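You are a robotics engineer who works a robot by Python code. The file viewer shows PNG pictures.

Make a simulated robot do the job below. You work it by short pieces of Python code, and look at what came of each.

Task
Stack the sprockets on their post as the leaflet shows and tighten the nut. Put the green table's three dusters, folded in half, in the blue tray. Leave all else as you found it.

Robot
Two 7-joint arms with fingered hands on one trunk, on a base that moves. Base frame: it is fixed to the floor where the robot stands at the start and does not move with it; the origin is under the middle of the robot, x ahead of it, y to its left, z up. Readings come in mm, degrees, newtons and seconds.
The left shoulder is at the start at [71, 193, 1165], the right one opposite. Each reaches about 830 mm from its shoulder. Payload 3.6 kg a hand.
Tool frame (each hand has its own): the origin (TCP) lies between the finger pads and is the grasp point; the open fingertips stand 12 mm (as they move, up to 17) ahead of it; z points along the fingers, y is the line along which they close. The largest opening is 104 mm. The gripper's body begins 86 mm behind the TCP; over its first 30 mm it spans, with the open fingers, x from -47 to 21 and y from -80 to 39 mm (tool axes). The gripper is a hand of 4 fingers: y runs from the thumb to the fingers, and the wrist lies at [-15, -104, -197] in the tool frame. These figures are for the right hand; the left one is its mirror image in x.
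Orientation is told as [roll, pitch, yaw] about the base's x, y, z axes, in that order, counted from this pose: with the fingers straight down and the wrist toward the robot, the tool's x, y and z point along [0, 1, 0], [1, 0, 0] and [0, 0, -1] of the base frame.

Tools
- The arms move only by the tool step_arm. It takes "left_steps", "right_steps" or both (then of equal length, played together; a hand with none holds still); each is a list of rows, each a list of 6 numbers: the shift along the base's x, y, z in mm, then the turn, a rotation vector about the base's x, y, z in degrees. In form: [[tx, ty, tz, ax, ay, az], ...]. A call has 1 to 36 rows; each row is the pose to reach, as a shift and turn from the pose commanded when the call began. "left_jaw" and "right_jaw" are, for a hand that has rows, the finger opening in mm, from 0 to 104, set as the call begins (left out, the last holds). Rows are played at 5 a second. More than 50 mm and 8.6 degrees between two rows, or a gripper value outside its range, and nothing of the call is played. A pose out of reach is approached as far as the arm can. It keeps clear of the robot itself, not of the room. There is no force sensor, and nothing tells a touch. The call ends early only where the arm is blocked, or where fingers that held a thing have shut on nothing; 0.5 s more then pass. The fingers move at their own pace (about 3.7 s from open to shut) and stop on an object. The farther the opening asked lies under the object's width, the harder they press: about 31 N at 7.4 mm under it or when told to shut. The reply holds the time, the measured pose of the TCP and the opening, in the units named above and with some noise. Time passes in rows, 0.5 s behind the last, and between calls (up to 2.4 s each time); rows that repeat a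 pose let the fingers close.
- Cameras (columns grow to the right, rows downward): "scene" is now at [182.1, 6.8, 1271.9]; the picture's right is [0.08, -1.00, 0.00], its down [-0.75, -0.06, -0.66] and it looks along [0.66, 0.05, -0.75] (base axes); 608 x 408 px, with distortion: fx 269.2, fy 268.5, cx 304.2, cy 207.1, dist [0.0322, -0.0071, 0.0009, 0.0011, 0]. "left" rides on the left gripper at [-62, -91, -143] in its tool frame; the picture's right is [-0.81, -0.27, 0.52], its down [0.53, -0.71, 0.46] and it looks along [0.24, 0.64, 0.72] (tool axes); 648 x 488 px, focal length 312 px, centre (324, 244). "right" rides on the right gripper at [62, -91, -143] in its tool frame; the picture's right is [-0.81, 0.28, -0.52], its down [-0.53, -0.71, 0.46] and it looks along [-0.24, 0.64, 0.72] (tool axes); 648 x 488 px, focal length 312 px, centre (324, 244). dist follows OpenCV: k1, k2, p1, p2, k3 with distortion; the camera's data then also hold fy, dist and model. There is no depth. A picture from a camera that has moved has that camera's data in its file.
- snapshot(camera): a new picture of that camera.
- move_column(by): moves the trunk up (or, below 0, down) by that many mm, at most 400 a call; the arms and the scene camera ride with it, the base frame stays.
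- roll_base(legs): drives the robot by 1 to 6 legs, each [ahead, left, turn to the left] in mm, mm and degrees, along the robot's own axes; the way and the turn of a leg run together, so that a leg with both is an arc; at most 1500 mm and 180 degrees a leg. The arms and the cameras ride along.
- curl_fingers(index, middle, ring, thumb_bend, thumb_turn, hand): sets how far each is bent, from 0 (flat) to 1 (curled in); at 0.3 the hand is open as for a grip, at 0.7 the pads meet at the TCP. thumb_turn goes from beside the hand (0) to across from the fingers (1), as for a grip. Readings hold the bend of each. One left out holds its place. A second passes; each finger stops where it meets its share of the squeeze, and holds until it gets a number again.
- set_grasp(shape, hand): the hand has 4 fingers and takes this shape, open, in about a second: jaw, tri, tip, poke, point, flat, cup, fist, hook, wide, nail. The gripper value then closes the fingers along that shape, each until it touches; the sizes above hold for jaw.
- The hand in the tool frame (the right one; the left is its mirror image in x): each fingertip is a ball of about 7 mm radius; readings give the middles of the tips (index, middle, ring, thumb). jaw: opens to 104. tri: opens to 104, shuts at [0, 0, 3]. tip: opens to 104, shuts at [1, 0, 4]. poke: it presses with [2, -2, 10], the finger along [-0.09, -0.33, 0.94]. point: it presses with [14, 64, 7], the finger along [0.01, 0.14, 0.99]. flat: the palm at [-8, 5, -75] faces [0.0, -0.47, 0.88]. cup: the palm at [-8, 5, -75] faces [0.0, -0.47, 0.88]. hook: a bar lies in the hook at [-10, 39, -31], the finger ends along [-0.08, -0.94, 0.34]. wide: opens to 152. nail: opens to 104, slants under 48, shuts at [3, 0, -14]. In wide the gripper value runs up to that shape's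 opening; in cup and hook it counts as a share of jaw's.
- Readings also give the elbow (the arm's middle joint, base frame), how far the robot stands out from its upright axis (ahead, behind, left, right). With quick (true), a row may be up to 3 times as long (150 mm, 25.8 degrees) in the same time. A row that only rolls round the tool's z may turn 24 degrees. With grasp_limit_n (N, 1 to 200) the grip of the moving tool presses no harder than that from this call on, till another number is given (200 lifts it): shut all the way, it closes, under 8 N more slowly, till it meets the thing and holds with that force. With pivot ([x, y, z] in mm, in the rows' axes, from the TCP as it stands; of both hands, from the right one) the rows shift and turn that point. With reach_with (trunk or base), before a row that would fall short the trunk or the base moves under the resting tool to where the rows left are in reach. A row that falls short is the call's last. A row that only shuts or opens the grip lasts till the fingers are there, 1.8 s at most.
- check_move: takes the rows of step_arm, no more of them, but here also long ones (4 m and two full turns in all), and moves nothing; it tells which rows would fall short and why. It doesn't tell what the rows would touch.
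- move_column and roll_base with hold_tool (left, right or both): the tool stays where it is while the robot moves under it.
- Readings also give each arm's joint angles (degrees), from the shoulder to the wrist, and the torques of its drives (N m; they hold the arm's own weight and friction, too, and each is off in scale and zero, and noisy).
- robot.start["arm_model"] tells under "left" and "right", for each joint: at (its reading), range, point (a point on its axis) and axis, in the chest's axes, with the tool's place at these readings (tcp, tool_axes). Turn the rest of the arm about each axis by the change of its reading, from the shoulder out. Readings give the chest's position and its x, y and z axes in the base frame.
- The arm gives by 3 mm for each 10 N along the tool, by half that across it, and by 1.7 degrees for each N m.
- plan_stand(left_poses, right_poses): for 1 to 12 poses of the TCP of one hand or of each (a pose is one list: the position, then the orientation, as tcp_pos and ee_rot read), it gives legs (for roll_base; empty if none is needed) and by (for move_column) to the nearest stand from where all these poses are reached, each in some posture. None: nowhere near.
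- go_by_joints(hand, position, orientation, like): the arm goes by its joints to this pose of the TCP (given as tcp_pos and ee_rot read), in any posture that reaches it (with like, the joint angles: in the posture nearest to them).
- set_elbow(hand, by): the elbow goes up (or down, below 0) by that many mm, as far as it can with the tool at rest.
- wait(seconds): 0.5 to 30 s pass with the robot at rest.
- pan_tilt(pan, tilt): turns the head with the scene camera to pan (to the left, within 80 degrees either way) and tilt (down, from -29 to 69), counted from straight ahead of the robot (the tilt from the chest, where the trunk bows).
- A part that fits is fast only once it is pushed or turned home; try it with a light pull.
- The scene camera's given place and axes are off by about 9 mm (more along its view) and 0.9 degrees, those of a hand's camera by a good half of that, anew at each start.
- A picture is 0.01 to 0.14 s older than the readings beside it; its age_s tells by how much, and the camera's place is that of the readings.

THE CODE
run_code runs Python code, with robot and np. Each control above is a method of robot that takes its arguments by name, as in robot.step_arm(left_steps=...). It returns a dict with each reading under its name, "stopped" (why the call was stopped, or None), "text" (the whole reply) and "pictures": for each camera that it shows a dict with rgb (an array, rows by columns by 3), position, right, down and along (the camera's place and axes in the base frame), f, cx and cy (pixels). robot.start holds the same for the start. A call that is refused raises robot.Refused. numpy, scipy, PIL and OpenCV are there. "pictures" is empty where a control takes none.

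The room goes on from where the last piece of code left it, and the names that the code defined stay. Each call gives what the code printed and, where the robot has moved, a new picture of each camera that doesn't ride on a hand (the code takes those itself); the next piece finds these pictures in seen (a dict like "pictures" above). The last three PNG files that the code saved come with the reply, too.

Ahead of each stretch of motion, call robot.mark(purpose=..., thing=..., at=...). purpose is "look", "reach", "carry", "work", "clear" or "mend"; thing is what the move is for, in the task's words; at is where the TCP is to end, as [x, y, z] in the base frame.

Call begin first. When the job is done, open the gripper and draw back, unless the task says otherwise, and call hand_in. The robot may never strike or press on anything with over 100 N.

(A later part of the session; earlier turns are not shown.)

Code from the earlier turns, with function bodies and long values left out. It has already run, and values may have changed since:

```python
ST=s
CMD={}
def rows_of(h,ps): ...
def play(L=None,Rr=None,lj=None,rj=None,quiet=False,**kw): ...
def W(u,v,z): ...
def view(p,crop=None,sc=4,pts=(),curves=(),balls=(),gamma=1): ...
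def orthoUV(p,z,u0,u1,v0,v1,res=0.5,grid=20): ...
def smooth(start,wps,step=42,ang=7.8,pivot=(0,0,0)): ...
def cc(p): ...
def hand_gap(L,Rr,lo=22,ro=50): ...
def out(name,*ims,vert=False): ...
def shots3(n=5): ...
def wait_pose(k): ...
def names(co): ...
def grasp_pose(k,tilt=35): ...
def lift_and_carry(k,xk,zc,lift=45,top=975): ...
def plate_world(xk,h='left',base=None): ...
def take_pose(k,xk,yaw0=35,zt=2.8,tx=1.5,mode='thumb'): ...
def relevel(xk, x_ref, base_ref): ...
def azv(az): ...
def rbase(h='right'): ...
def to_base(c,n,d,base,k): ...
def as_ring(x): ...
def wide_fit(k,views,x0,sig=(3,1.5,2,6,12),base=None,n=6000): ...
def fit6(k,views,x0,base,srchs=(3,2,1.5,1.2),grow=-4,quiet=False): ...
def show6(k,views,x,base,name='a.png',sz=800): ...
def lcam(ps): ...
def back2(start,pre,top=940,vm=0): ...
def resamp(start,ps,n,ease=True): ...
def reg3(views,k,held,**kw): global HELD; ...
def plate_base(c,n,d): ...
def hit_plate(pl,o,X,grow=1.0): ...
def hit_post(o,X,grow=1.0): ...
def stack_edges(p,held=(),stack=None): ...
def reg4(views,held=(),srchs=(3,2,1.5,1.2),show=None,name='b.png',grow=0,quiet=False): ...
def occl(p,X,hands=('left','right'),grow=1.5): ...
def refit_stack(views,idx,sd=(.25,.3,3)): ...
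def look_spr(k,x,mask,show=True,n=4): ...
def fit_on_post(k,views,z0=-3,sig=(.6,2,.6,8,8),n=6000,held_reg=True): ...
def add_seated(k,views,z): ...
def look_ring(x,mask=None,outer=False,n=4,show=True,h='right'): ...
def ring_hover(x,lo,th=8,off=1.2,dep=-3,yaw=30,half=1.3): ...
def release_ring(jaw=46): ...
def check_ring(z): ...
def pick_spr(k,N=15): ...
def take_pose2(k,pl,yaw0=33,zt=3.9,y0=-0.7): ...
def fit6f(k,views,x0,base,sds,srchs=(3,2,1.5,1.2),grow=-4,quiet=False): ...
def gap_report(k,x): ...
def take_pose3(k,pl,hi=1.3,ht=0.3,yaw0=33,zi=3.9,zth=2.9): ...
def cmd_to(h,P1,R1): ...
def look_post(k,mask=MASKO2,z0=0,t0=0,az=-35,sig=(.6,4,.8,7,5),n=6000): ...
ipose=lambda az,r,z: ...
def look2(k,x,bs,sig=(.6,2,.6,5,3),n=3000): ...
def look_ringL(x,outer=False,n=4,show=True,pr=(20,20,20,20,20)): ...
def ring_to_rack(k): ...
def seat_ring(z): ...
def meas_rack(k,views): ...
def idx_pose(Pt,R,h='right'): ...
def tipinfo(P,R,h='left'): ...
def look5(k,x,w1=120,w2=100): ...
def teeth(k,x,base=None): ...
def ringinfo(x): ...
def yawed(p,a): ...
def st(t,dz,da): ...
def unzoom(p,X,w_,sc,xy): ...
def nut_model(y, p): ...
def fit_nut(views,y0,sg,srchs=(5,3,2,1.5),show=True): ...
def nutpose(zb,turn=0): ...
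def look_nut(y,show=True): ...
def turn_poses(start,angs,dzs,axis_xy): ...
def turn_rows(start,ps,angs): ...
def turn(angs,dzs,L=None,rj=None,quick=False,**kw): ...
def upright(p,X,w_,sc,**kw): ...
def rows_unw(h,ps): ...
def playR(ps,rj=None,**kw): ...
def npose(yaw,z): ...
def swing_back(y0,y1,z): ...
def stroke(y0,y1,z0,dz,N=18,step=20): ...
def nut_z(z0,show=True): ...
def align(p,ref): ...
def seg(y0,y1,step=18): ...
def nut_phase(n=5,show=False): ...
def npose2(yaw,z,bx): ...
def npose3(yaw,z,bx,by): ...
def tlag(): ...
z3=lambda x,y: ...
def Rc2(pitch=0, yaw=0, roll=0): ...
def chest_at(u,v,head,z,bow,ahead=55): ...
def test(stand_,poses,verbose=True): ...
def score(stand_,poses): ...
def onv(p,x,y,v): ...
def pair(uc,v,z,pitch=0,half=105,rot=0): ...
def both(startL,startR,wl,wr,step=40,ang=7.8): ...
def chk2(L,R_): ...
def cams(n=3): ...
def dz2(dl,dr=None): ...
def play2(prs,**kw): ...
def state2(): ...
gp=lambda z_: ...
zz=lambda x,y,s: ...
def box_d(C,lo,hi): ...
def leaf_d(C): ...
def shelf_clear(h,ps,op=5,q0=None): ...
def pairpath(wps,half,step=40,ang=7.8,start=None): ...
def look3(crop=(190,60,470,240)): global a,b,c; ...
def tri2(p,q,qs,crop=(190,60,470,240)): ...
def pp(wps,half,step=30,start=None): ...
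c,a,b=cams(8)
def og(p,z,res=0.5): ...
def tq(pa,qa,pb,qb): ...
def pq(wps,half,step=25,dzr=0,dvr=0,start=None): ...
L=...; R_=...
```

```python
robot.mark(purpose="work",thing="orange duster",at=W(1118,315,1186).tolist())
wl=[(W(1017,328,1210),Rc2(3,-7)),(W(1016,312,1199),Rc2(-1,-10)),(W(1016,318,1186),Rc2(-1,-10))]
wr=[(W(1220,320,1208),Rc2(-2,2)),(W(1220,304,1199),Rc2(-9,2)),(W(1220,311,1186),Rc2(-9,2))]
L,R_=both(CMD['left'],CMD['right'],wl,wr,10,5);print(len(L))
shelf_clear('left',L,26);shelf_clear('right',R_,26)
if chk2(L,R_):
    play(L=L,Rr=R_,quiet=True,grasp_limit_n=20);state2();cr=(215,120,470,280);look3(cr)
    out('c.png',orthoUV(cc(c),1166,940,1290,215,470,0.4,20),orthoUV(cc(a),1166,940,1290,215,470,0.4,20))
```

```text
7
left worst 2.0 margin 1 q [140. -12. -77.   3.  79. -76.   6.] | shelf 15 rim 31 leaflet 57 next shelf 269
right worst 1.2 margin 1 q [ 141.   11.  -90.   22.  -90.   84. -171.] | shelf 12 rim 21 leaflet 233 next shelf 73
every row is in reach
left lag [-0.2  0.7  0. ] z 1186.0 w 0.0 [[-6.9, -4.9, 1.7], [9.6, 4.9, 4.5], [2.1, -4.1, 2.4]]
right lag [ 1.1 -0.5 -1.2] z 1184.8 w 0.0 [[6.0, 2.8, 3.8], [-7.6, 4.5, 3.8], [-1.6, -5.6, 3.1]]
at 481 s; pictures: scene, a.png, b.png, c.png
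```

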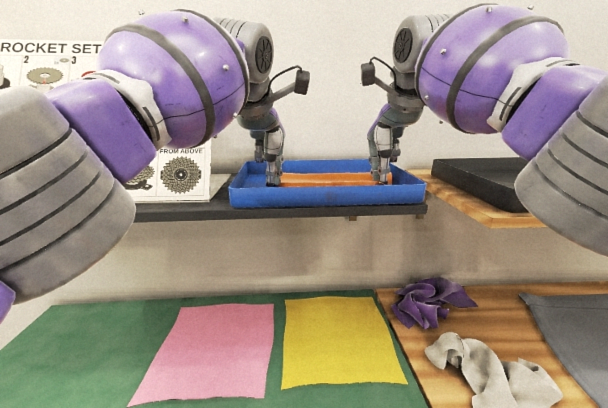

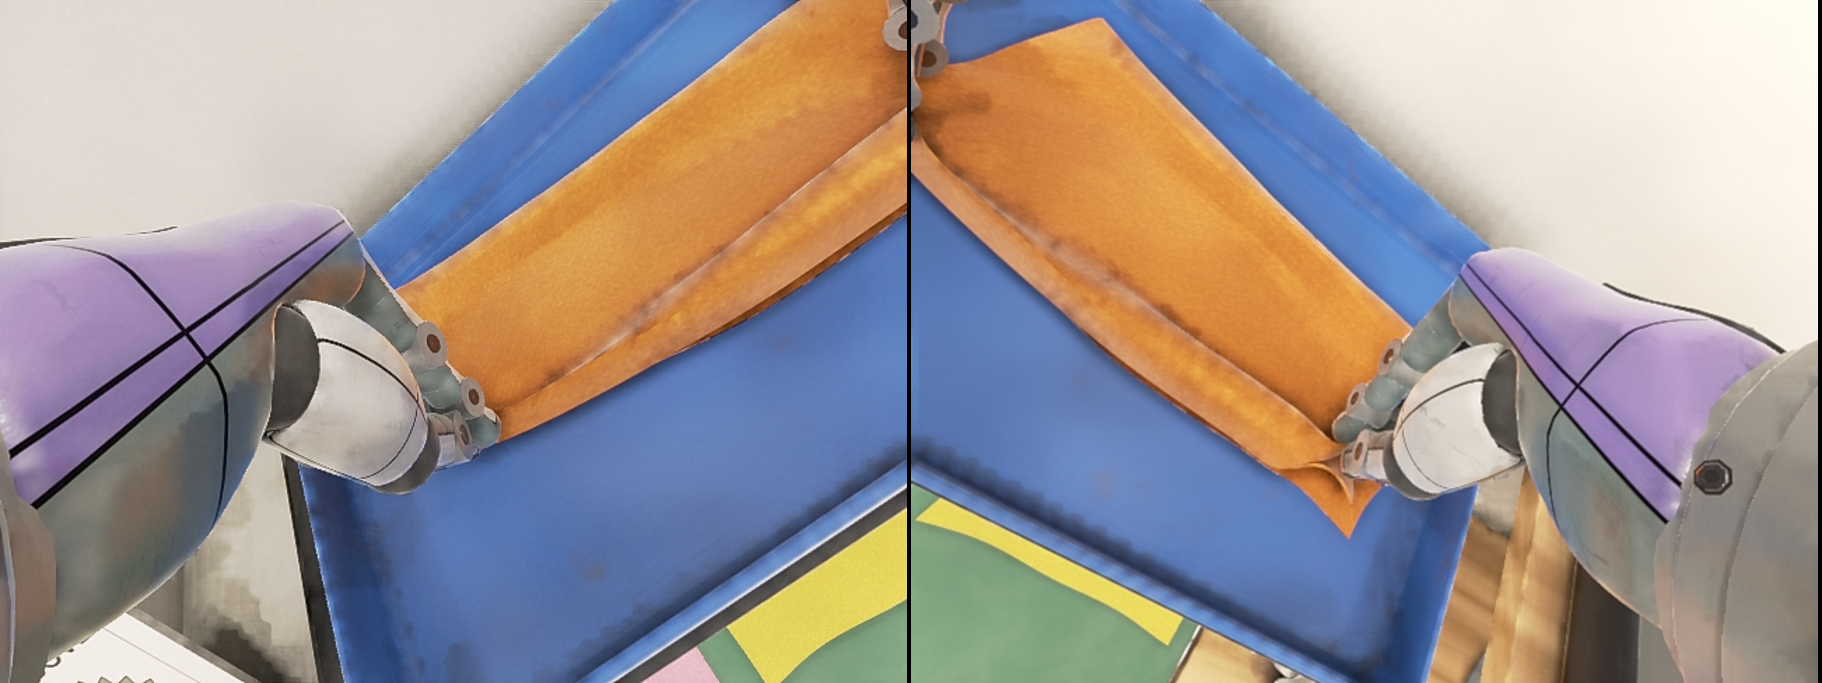

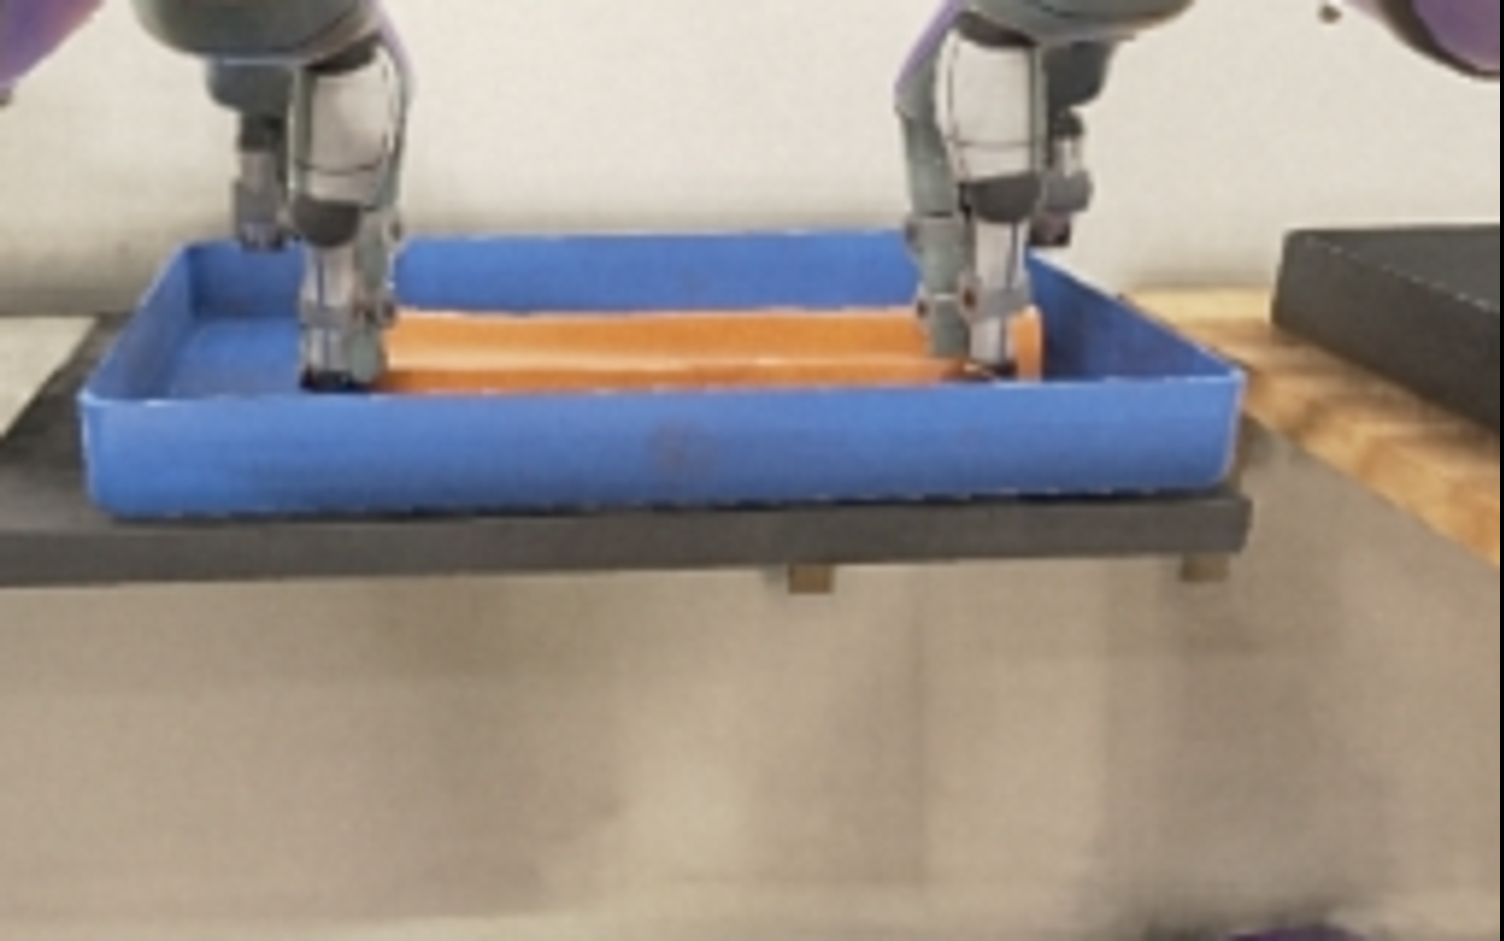

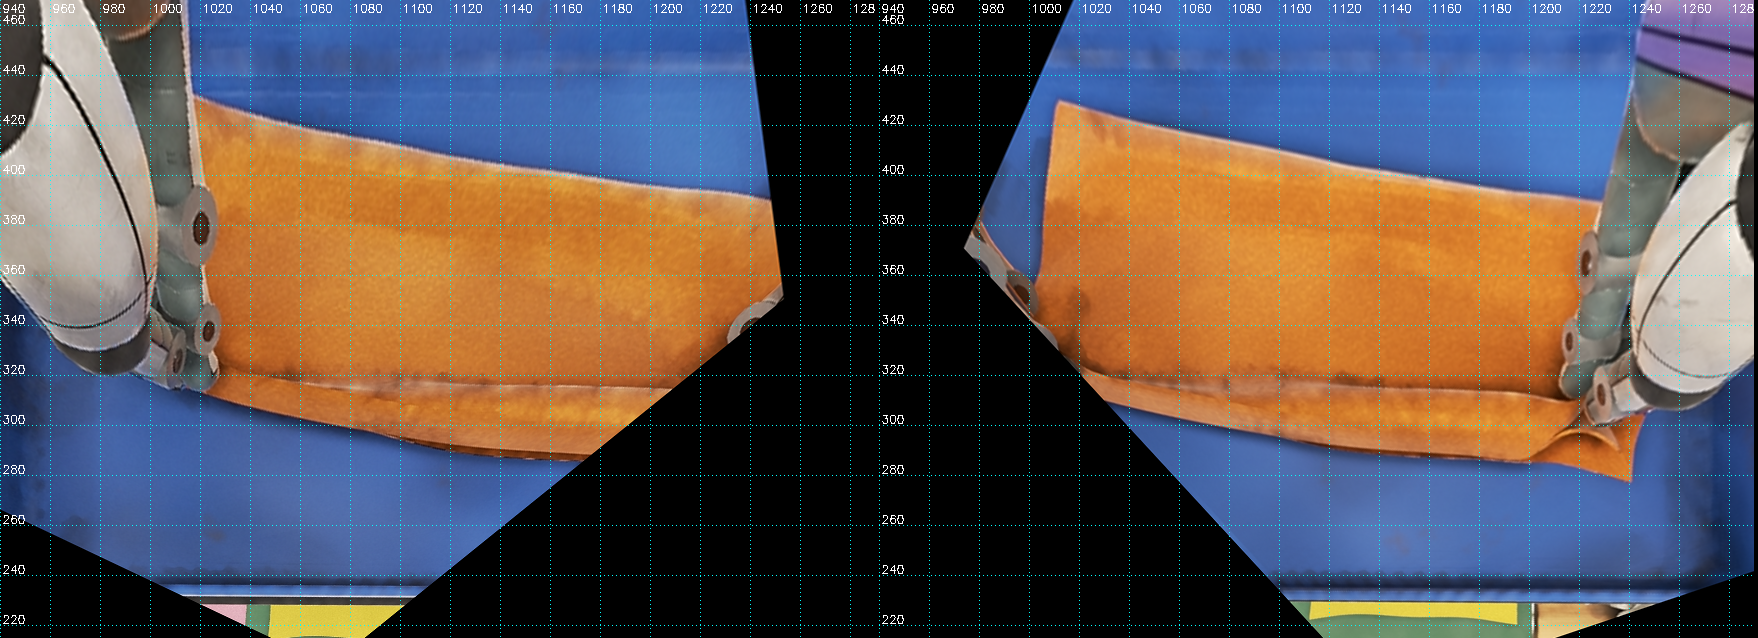

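```python
robot.mark(purpose="clear",thing="orange duster",at=W(1122,265,1250).tolist())
wl=[(W(1016,312,1208),Rc2(3,-9)),(W(1016,295,1238),Rc2(5,-6)),(W(1018,262,1250),Rc2(5,-2))]
wr=[(W(1221,306,1208),Rc2(-4,2)),(W(1223,293,1238),Rc2(1,1)),(W(1226,262,1250),Rc2(5,0))]
L,R_=both(CMD['left'],CMD['right'],wl,wr,20,6)
L=[CMD['left']]*4+L;R_=[CMD['right']]*4+R_
shelf_clear('left',L,24);shelf_clear('right',R_,24)
if chk2(L,R_):
    try: play(L=L,Rr=R_,lj=24,rj=24,quiet=True)
    except RuntimeError as e: print(e)
    state2();look3(cr)
    out('c.png',orthoUV(cc(c),1167,940,1290,215,470,0.4,20),orthoUV(cc(a),1167,940,1290,215,470,0.4,20))
```

```text
left worst 0.0 margin 21 q [142.  10. -76.  57.  71. -88.  43.] | shelf 15 rim 34 leaflet 57 next shelf 269
right worst 1.3 margin 1 q [ 149.   33.  -91.   67.  -96.   80. -146.] | shelf 12 rim 21 leaflet 233 next shelf 73
every row is in reach
left lag [-0.8  1.6 -1. ] z 1249.0 w 24.2 [[-8.5, 18.8, 4.0], [8.1, 19.0, 3.8], [0.0, -20.0, 3.1]]
right lag [-0.2  1.  -1.6] z 1248.4 w 25.7 [[9.5, 19.5, 4.0], [-9.7, 18.7, 4.0], [-0.5, -19.9, 3.5]]
at 485 s; pictures: scene, a.png, b.png, c.png
```

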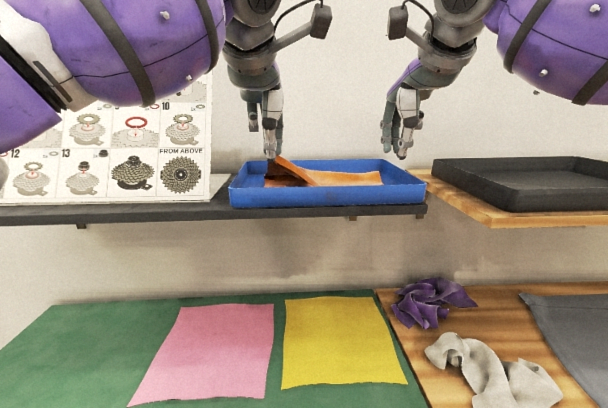

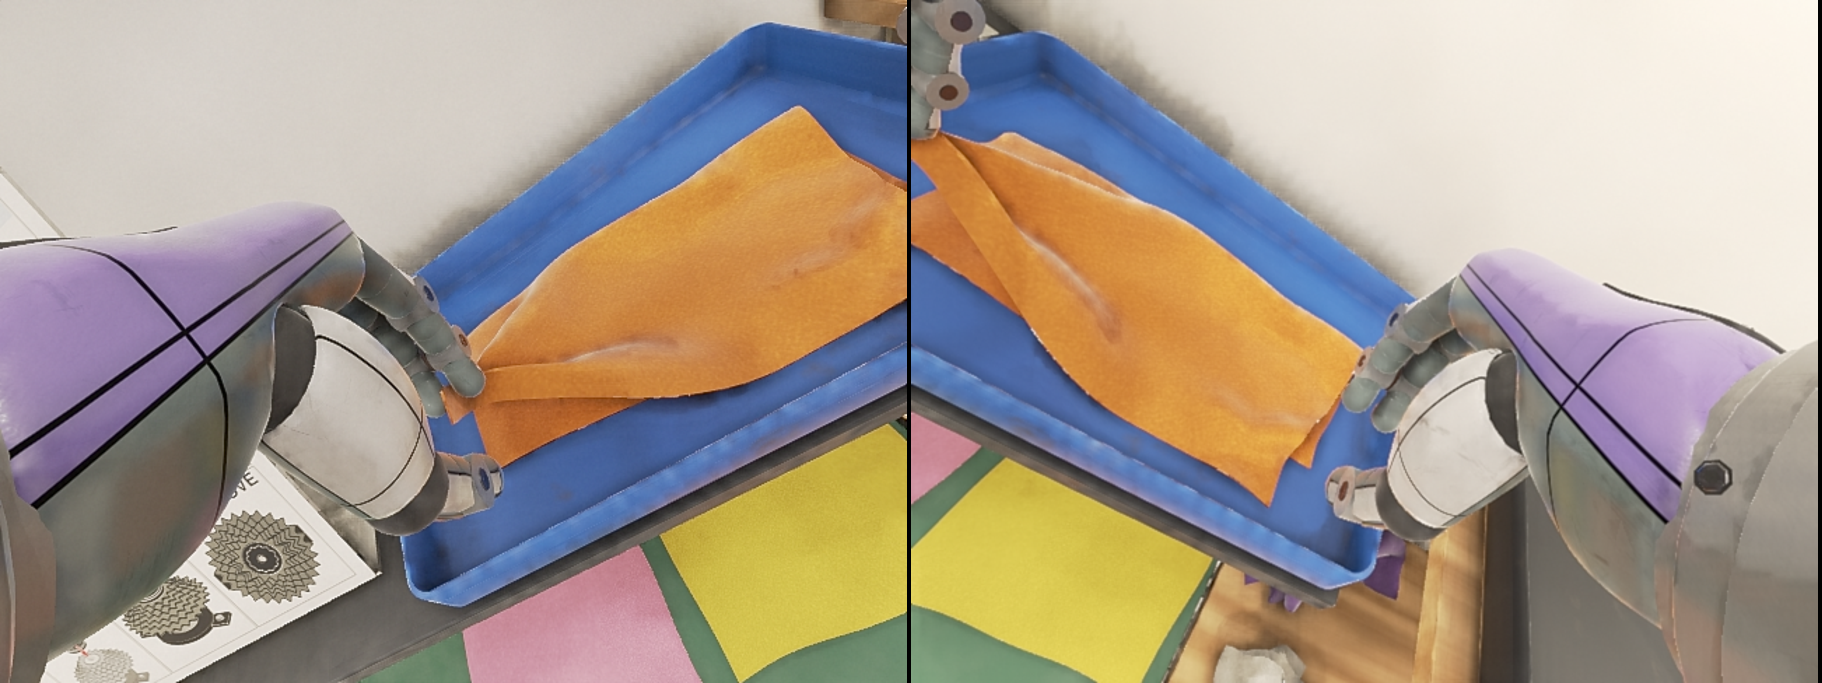

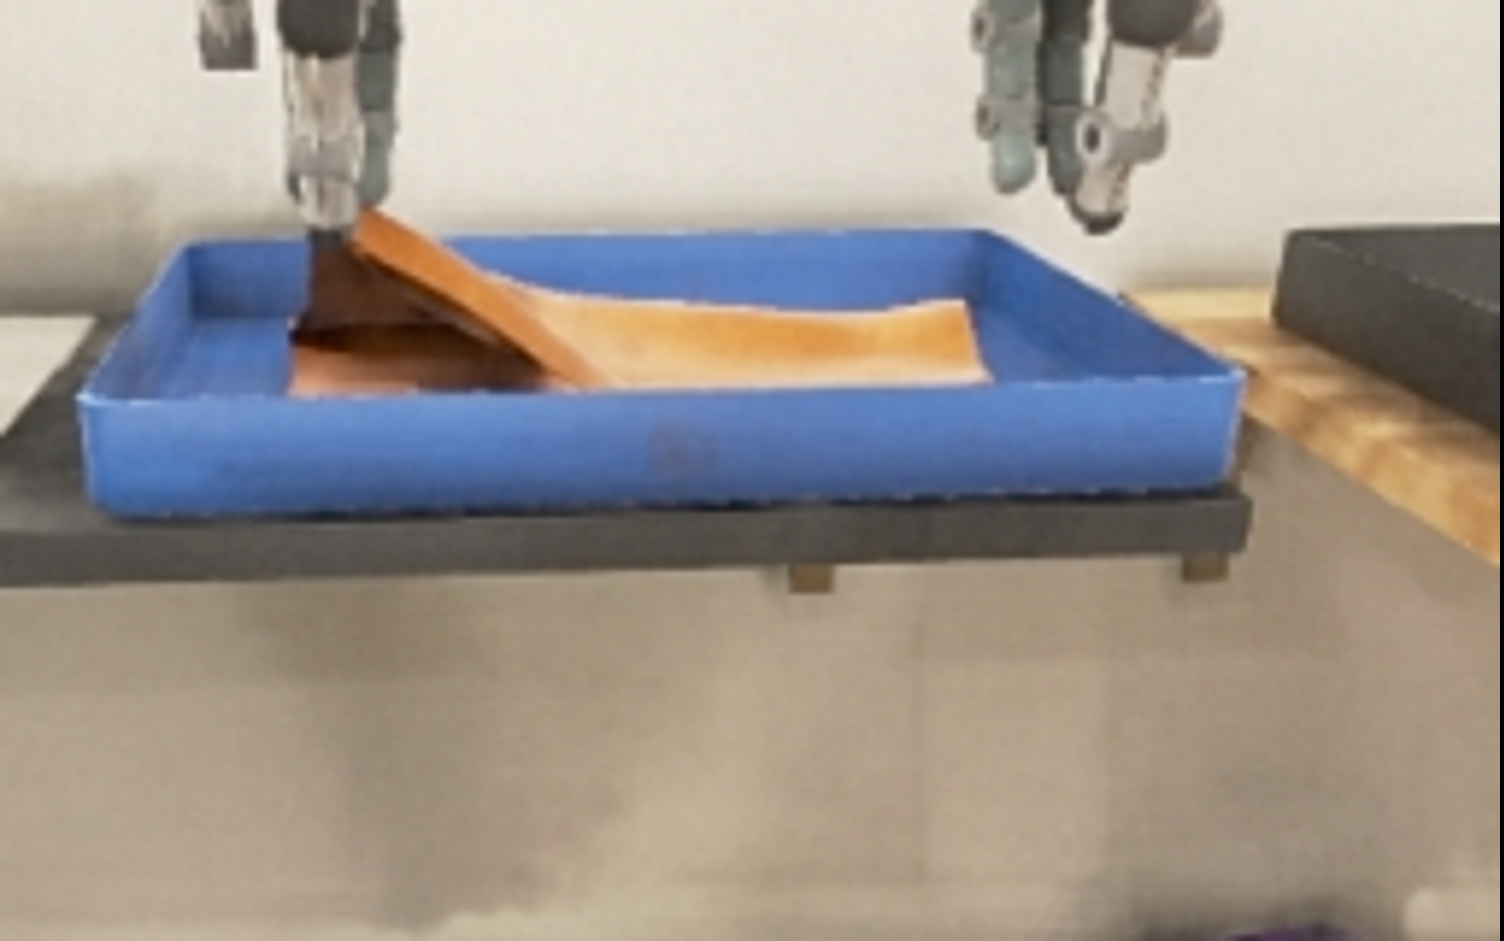

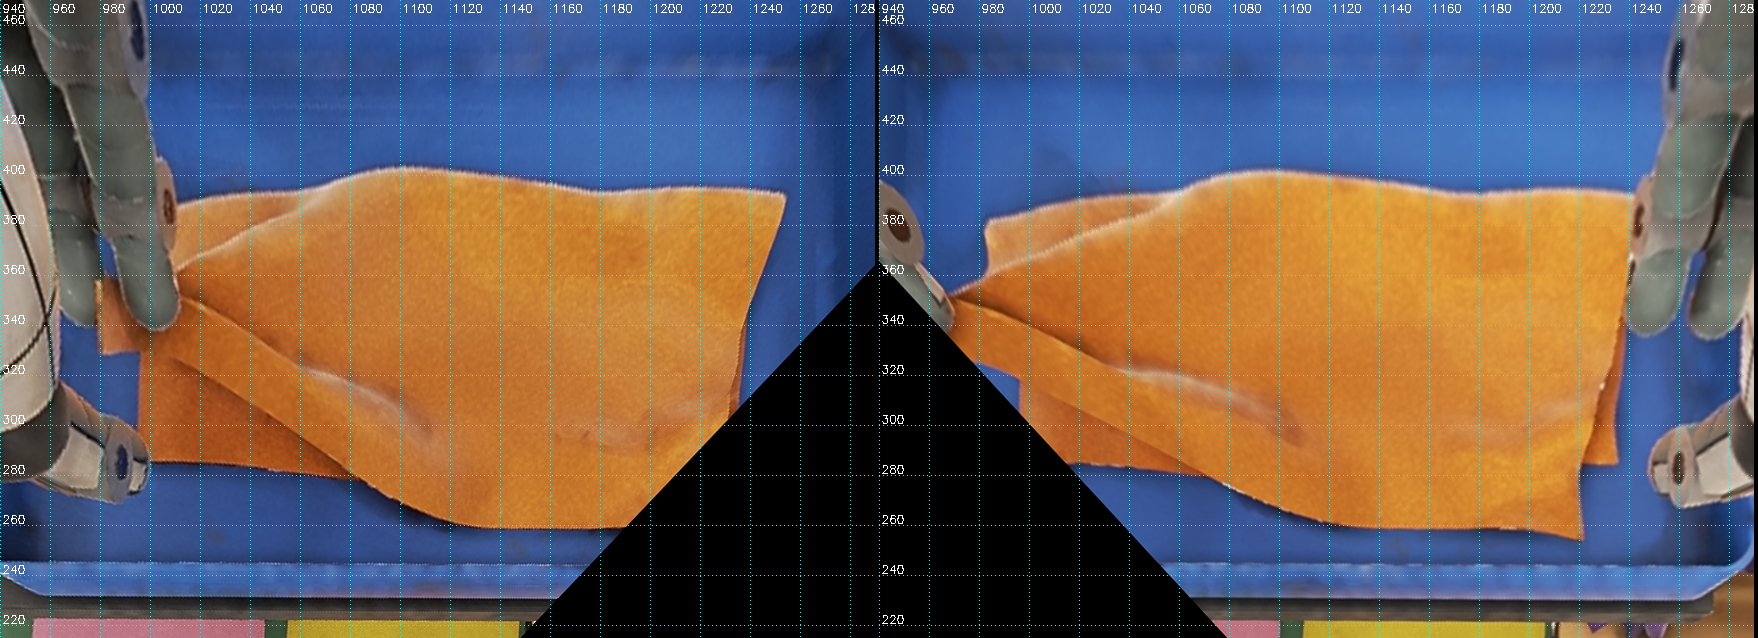

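```python
out('a.png',view(c,(270,210,400,340),7,gamma=.9),view(a,(0,50,110,180),7,gamma=.9))
print(ST['left_bend'],ST['left_fingertips'])
```

```text
[0.6, 0.61, 0.95, 0.61, 1.0] [[-8.5, 18.8, 4.0], [8.1, 19.0, 3.8], [25.0, -7.2, -55.3], [0.0, -20.0, 3.1]]
at 485 s; pictures: a.png
```

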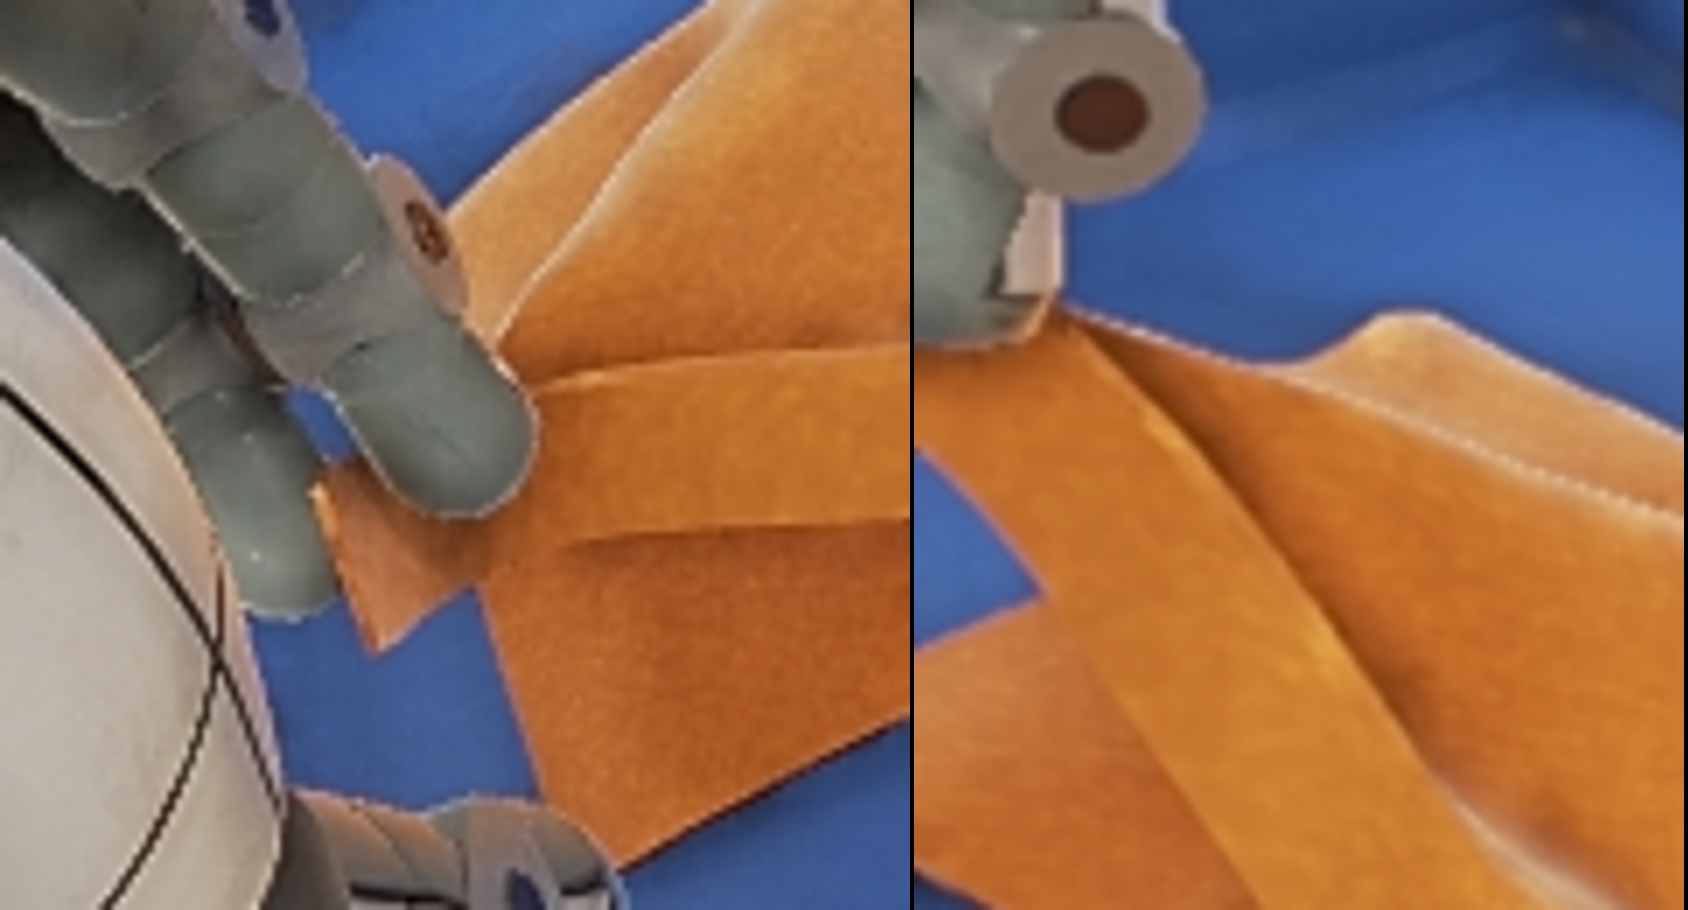

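```python
robot.mark(purpose="mend",thing="orange duster's top corner",at=W(1016,305,1218).tolist())
wl=[(W(1026,330,1266),Rc2(18,-4)),(W(1030,392,1262),Rc2(30,-5)),(W(1028,400,1250),Rc2(30,-5)),(W(1022,362,1240),Rc2(18,-5)),(W(1016,305,1218),Rc2(3,-5))]
L=smooth(CMD['left'],wl,20,7);print(len(L));shelf_clear('left',L,24);hand_gap(L,[CMD['right']],24,24)
t_=robot.check_move(left_steps=rows_of('left',L))['text'];print(t_[:100])
if 'every row' in t_:
    play(L=L,quiet=True);state2();look3(cr)
    out('c.png',orthoUV(cc(c),1167,940,1290,215,470,0.4,20),orthoUV(cc(a),1167,940,1290,215,470,0.4,20))
```

```text
13
left worst 0.0 margin 23 q [138.   4. -74.  40.  69. -82.  30.] | shelf 46 rim 37 leaflet 62 next shelf 256
hand gap 31
every row is in reach
left fingertips at the last pose, as now bent (base frame): [[1061.0, 178.0, 1
left lag [-0.6  1.1 -0.6] z 1217.4 w 24.2 [[-8.5, 18.8, 4.0], [8.1, 19.0, 3.8], [0.0, -20.0, 3.1]]
right lag [ 0.2  0.8 -1.5] z 1248.5 w 25.7 [[9.5, 19.5, 4.0], [-9.7, 18.7, 4.0], [-0.5, -19.9, 3.5]]
at 488 s; pictures: scene, a.png, b.png, c.png
```

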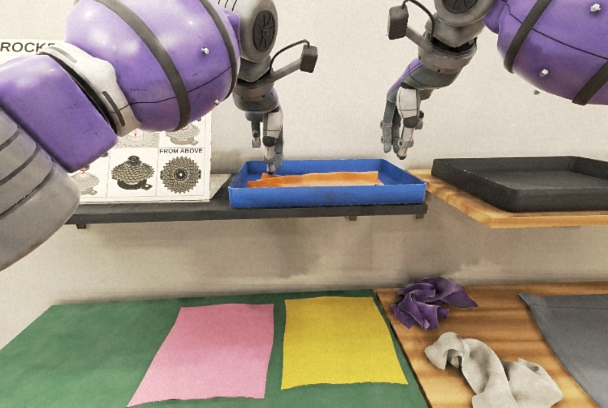

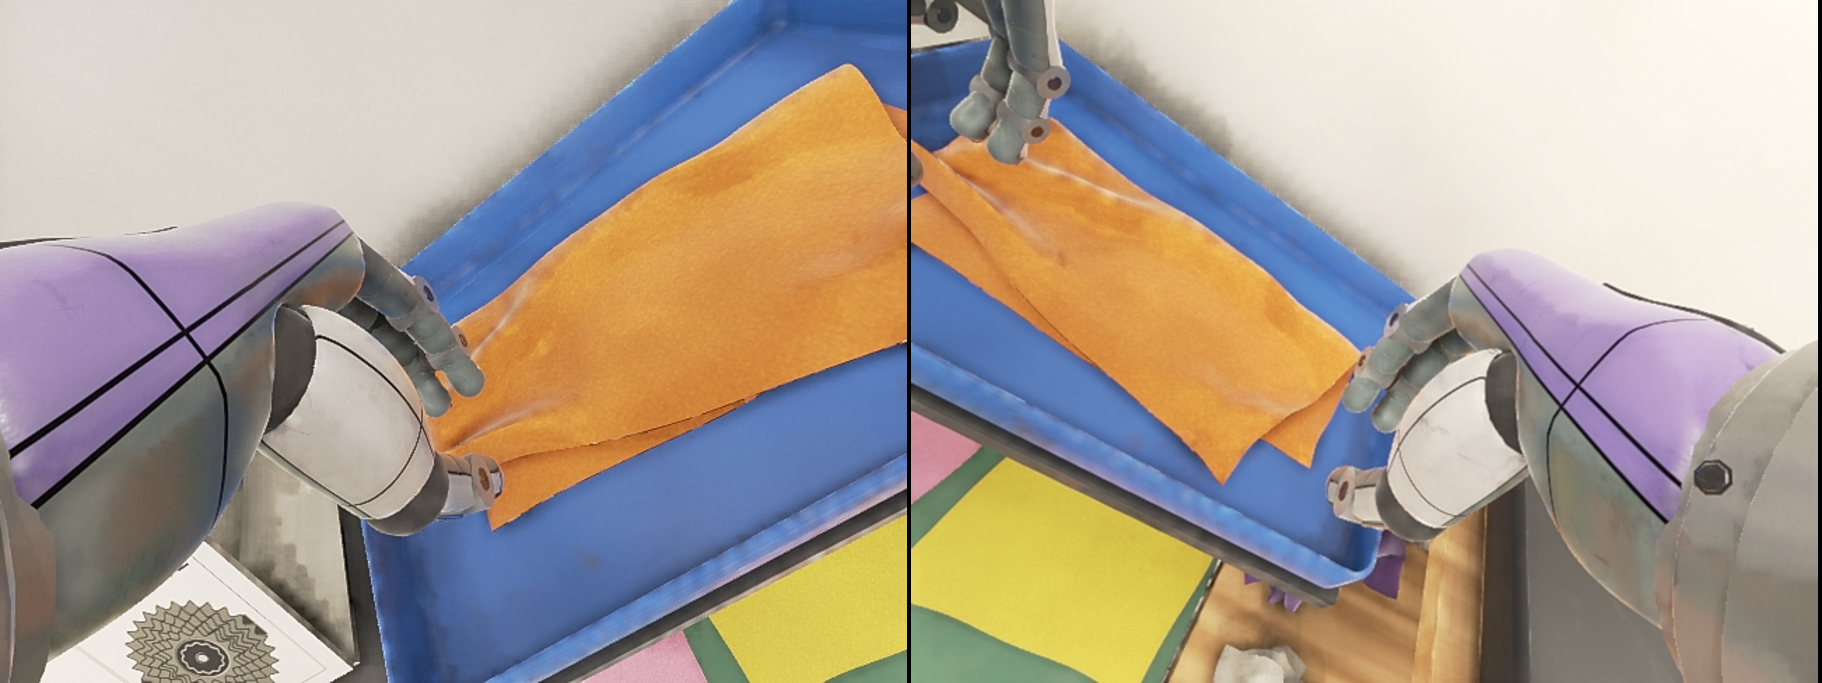

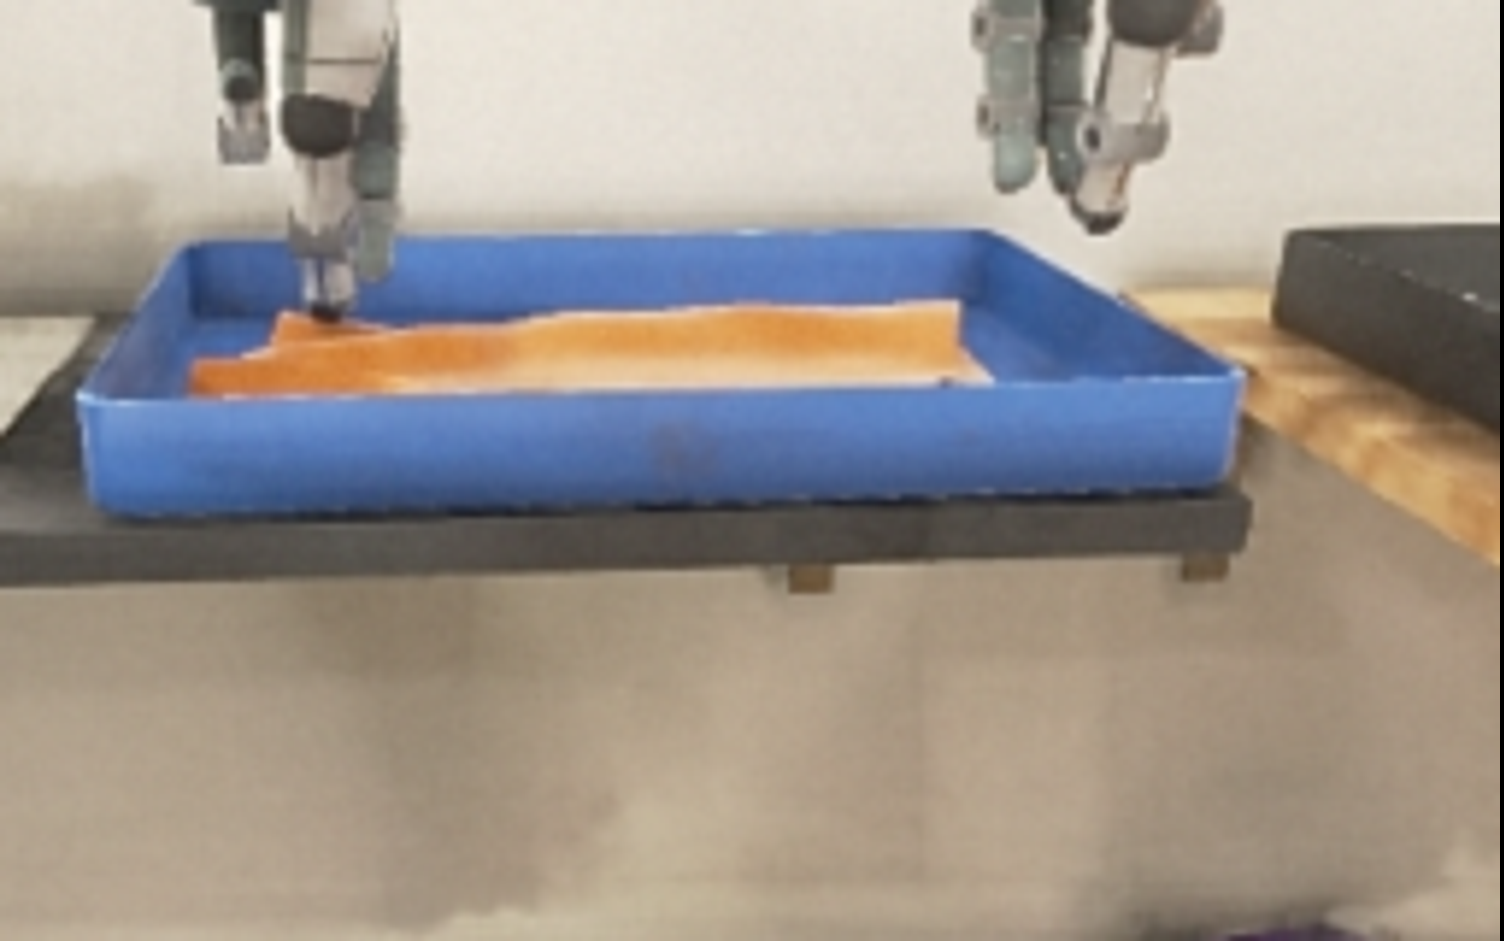

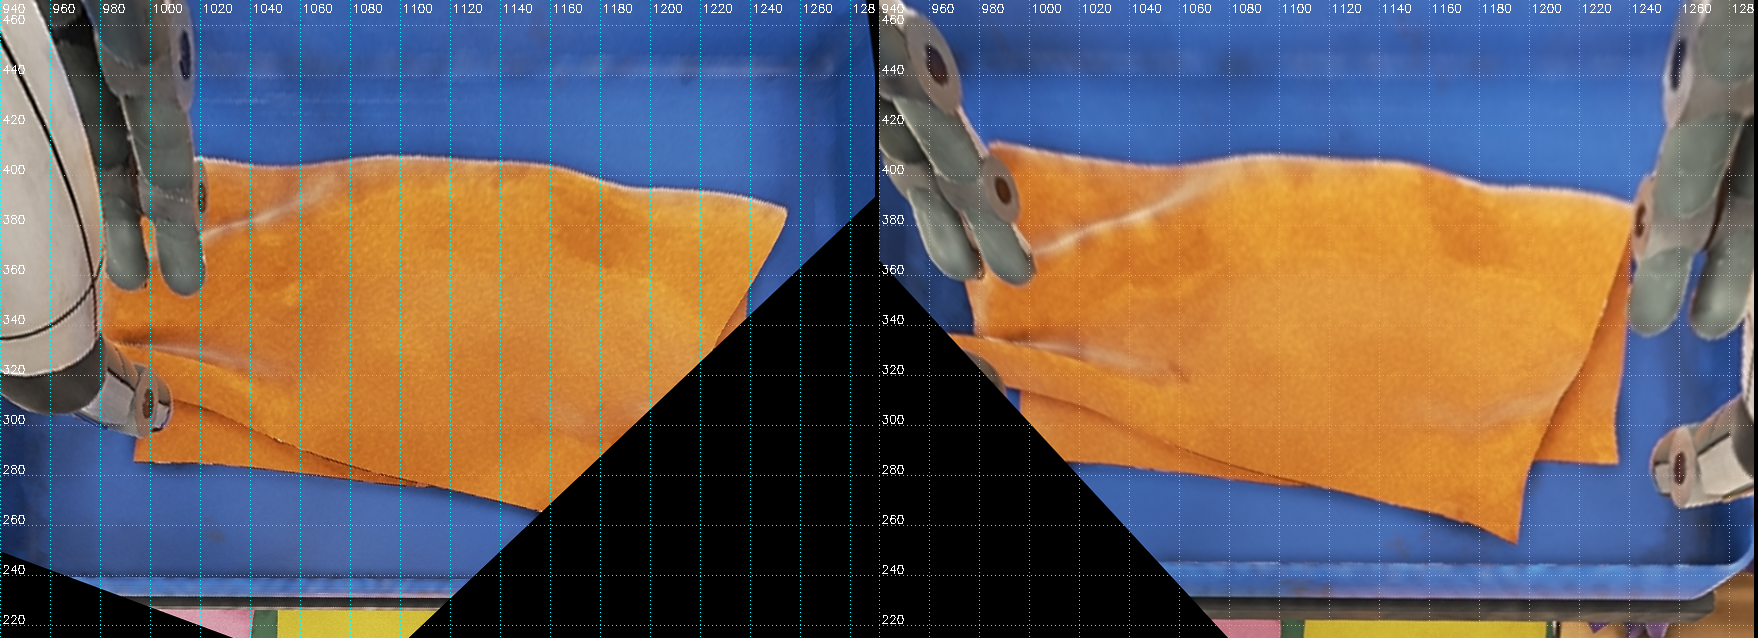

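```python
out('a.png',view(b,(240,160,400,200),10,gamma=.9))
for u_,v_,p_,yaw in ((988,332,0,-15),(988,332,2,-15),(990,330,1,-10)):
    L=smooth(CMD['left'],[(W(u_+4,v_-8,1205),Rc2(p_+3,yaw+4)),(W(u_,v_,1188),Rc2(p_,yaw)),(W(u_,v_,1175),Rc2(p_,yaw))],14,6)
    shelf_clear('left',L,28);print(robot.check_move(left_steps=rows_of('left',L))['text'][:60])
R_=smooth(CMD['right'],[(W(1190,290,1222),Rc2(1,4)),(W(1183,293,1192),Rc2(-.7,4)),(W(1183,293,1176),Rc2(-.7,4))],16,7);shelf_clear('right',R_,26);hand_gap(L,R_,28,26)
```

```text
left worst 1.1 margin 1 q [138.  -9. -71.   3.  77. -74.  -3.] | shelf 4 rim 13 leaflet 21 next shelf 285
every row is in reach
left fingertips at the last pose, as n
left worst 0.0 margin 26 q [134.   6. -73.  34.  74. -75.  13.] | shelf 3 rim 14 leaflet 21 next shelf 285
every row is in reach
left fingertips at the last pose, as n
left worst 0.0 margin 25 q [134.   4. -74.  33.  72. -77.  19.] | shelf 4 rim 13 leaflet 28 next shelf 282
every row is in reach
left fingertips at the last pose, as n
right worst 0.0 margin 19 q [ 137.   26.  -83.   59. -101.   80. -150.] | shelf 5 rim 7 leaflet 214 next shelf 103
hand gap 41
at 488 s; pictures: scene, a.png
```

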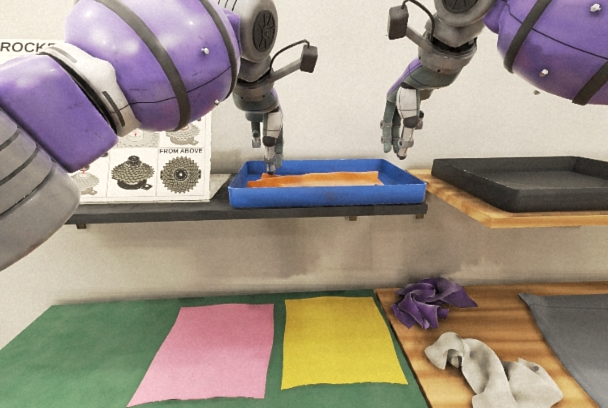

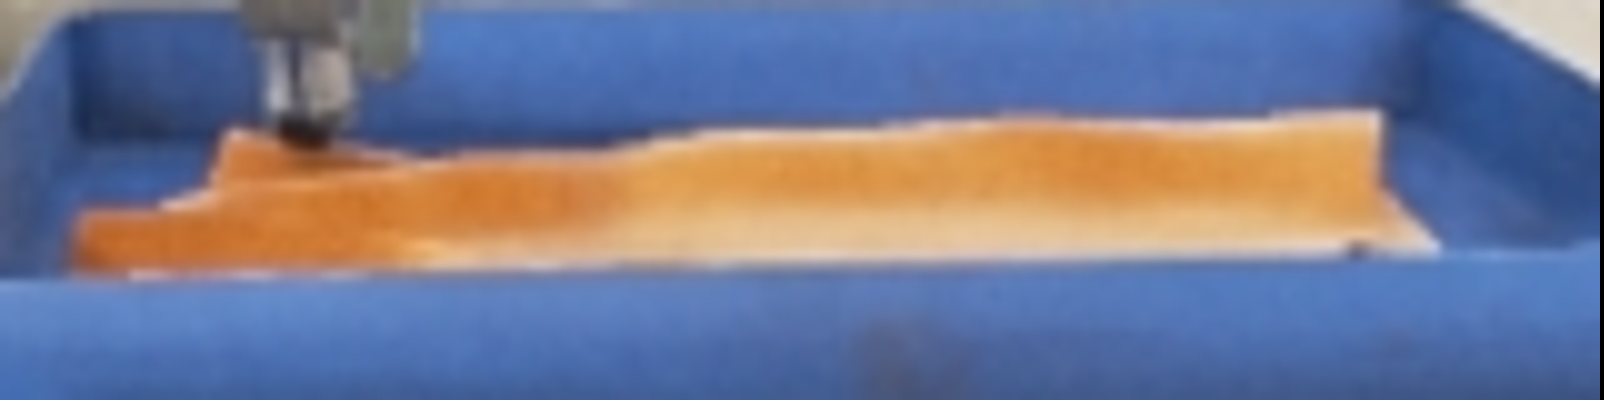

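```python
robot.mark(purpose="mend",thing="orange duster's top corners",at=W(1183,293,1180).tolist())
wl=[(W(1000,318,1208),Rc2(2,-8)),(W(996,323,1194),Rc2(0,-10))]
wr=[(W(1192,290,1224),Rc2(1,4)),(W(1183,293,1196),Rc2(-.7,4)),(W(1183,293,1181),Rc2(-.7,4))]
L,R_=both(CMD['left'],CMD['right'],wl,wr,16,6)
if chk2(L,R_):
    play(L=L,Rr=R_,lj=32,rj=26,quiet=True);state2();look3(cr)
    out('c.png',orthoUV(cc(c),1170,940,1290,215,470,0.4,20),orthoUV(cc(a),1167,940,1290,215,470,0.4,20))
```

```text
every row is in reach
left lag [-1.   1.  -1.7] z 1192.3 w 31.6 [[-8.1, 23.0, 4.1], [9.6, 23.0, 4.2], [-0.2, -24.3, 2.3]]
right lag [-0.   1.2 -1.6] z 1179.4 w 26.5 [[9.5, 19.5, 4.0], [-9.1, 19.7, 4.1], [0.1, -21.0, 3.1]]
at 490 s; pictures: scene, a.png, b.png, c.png
```

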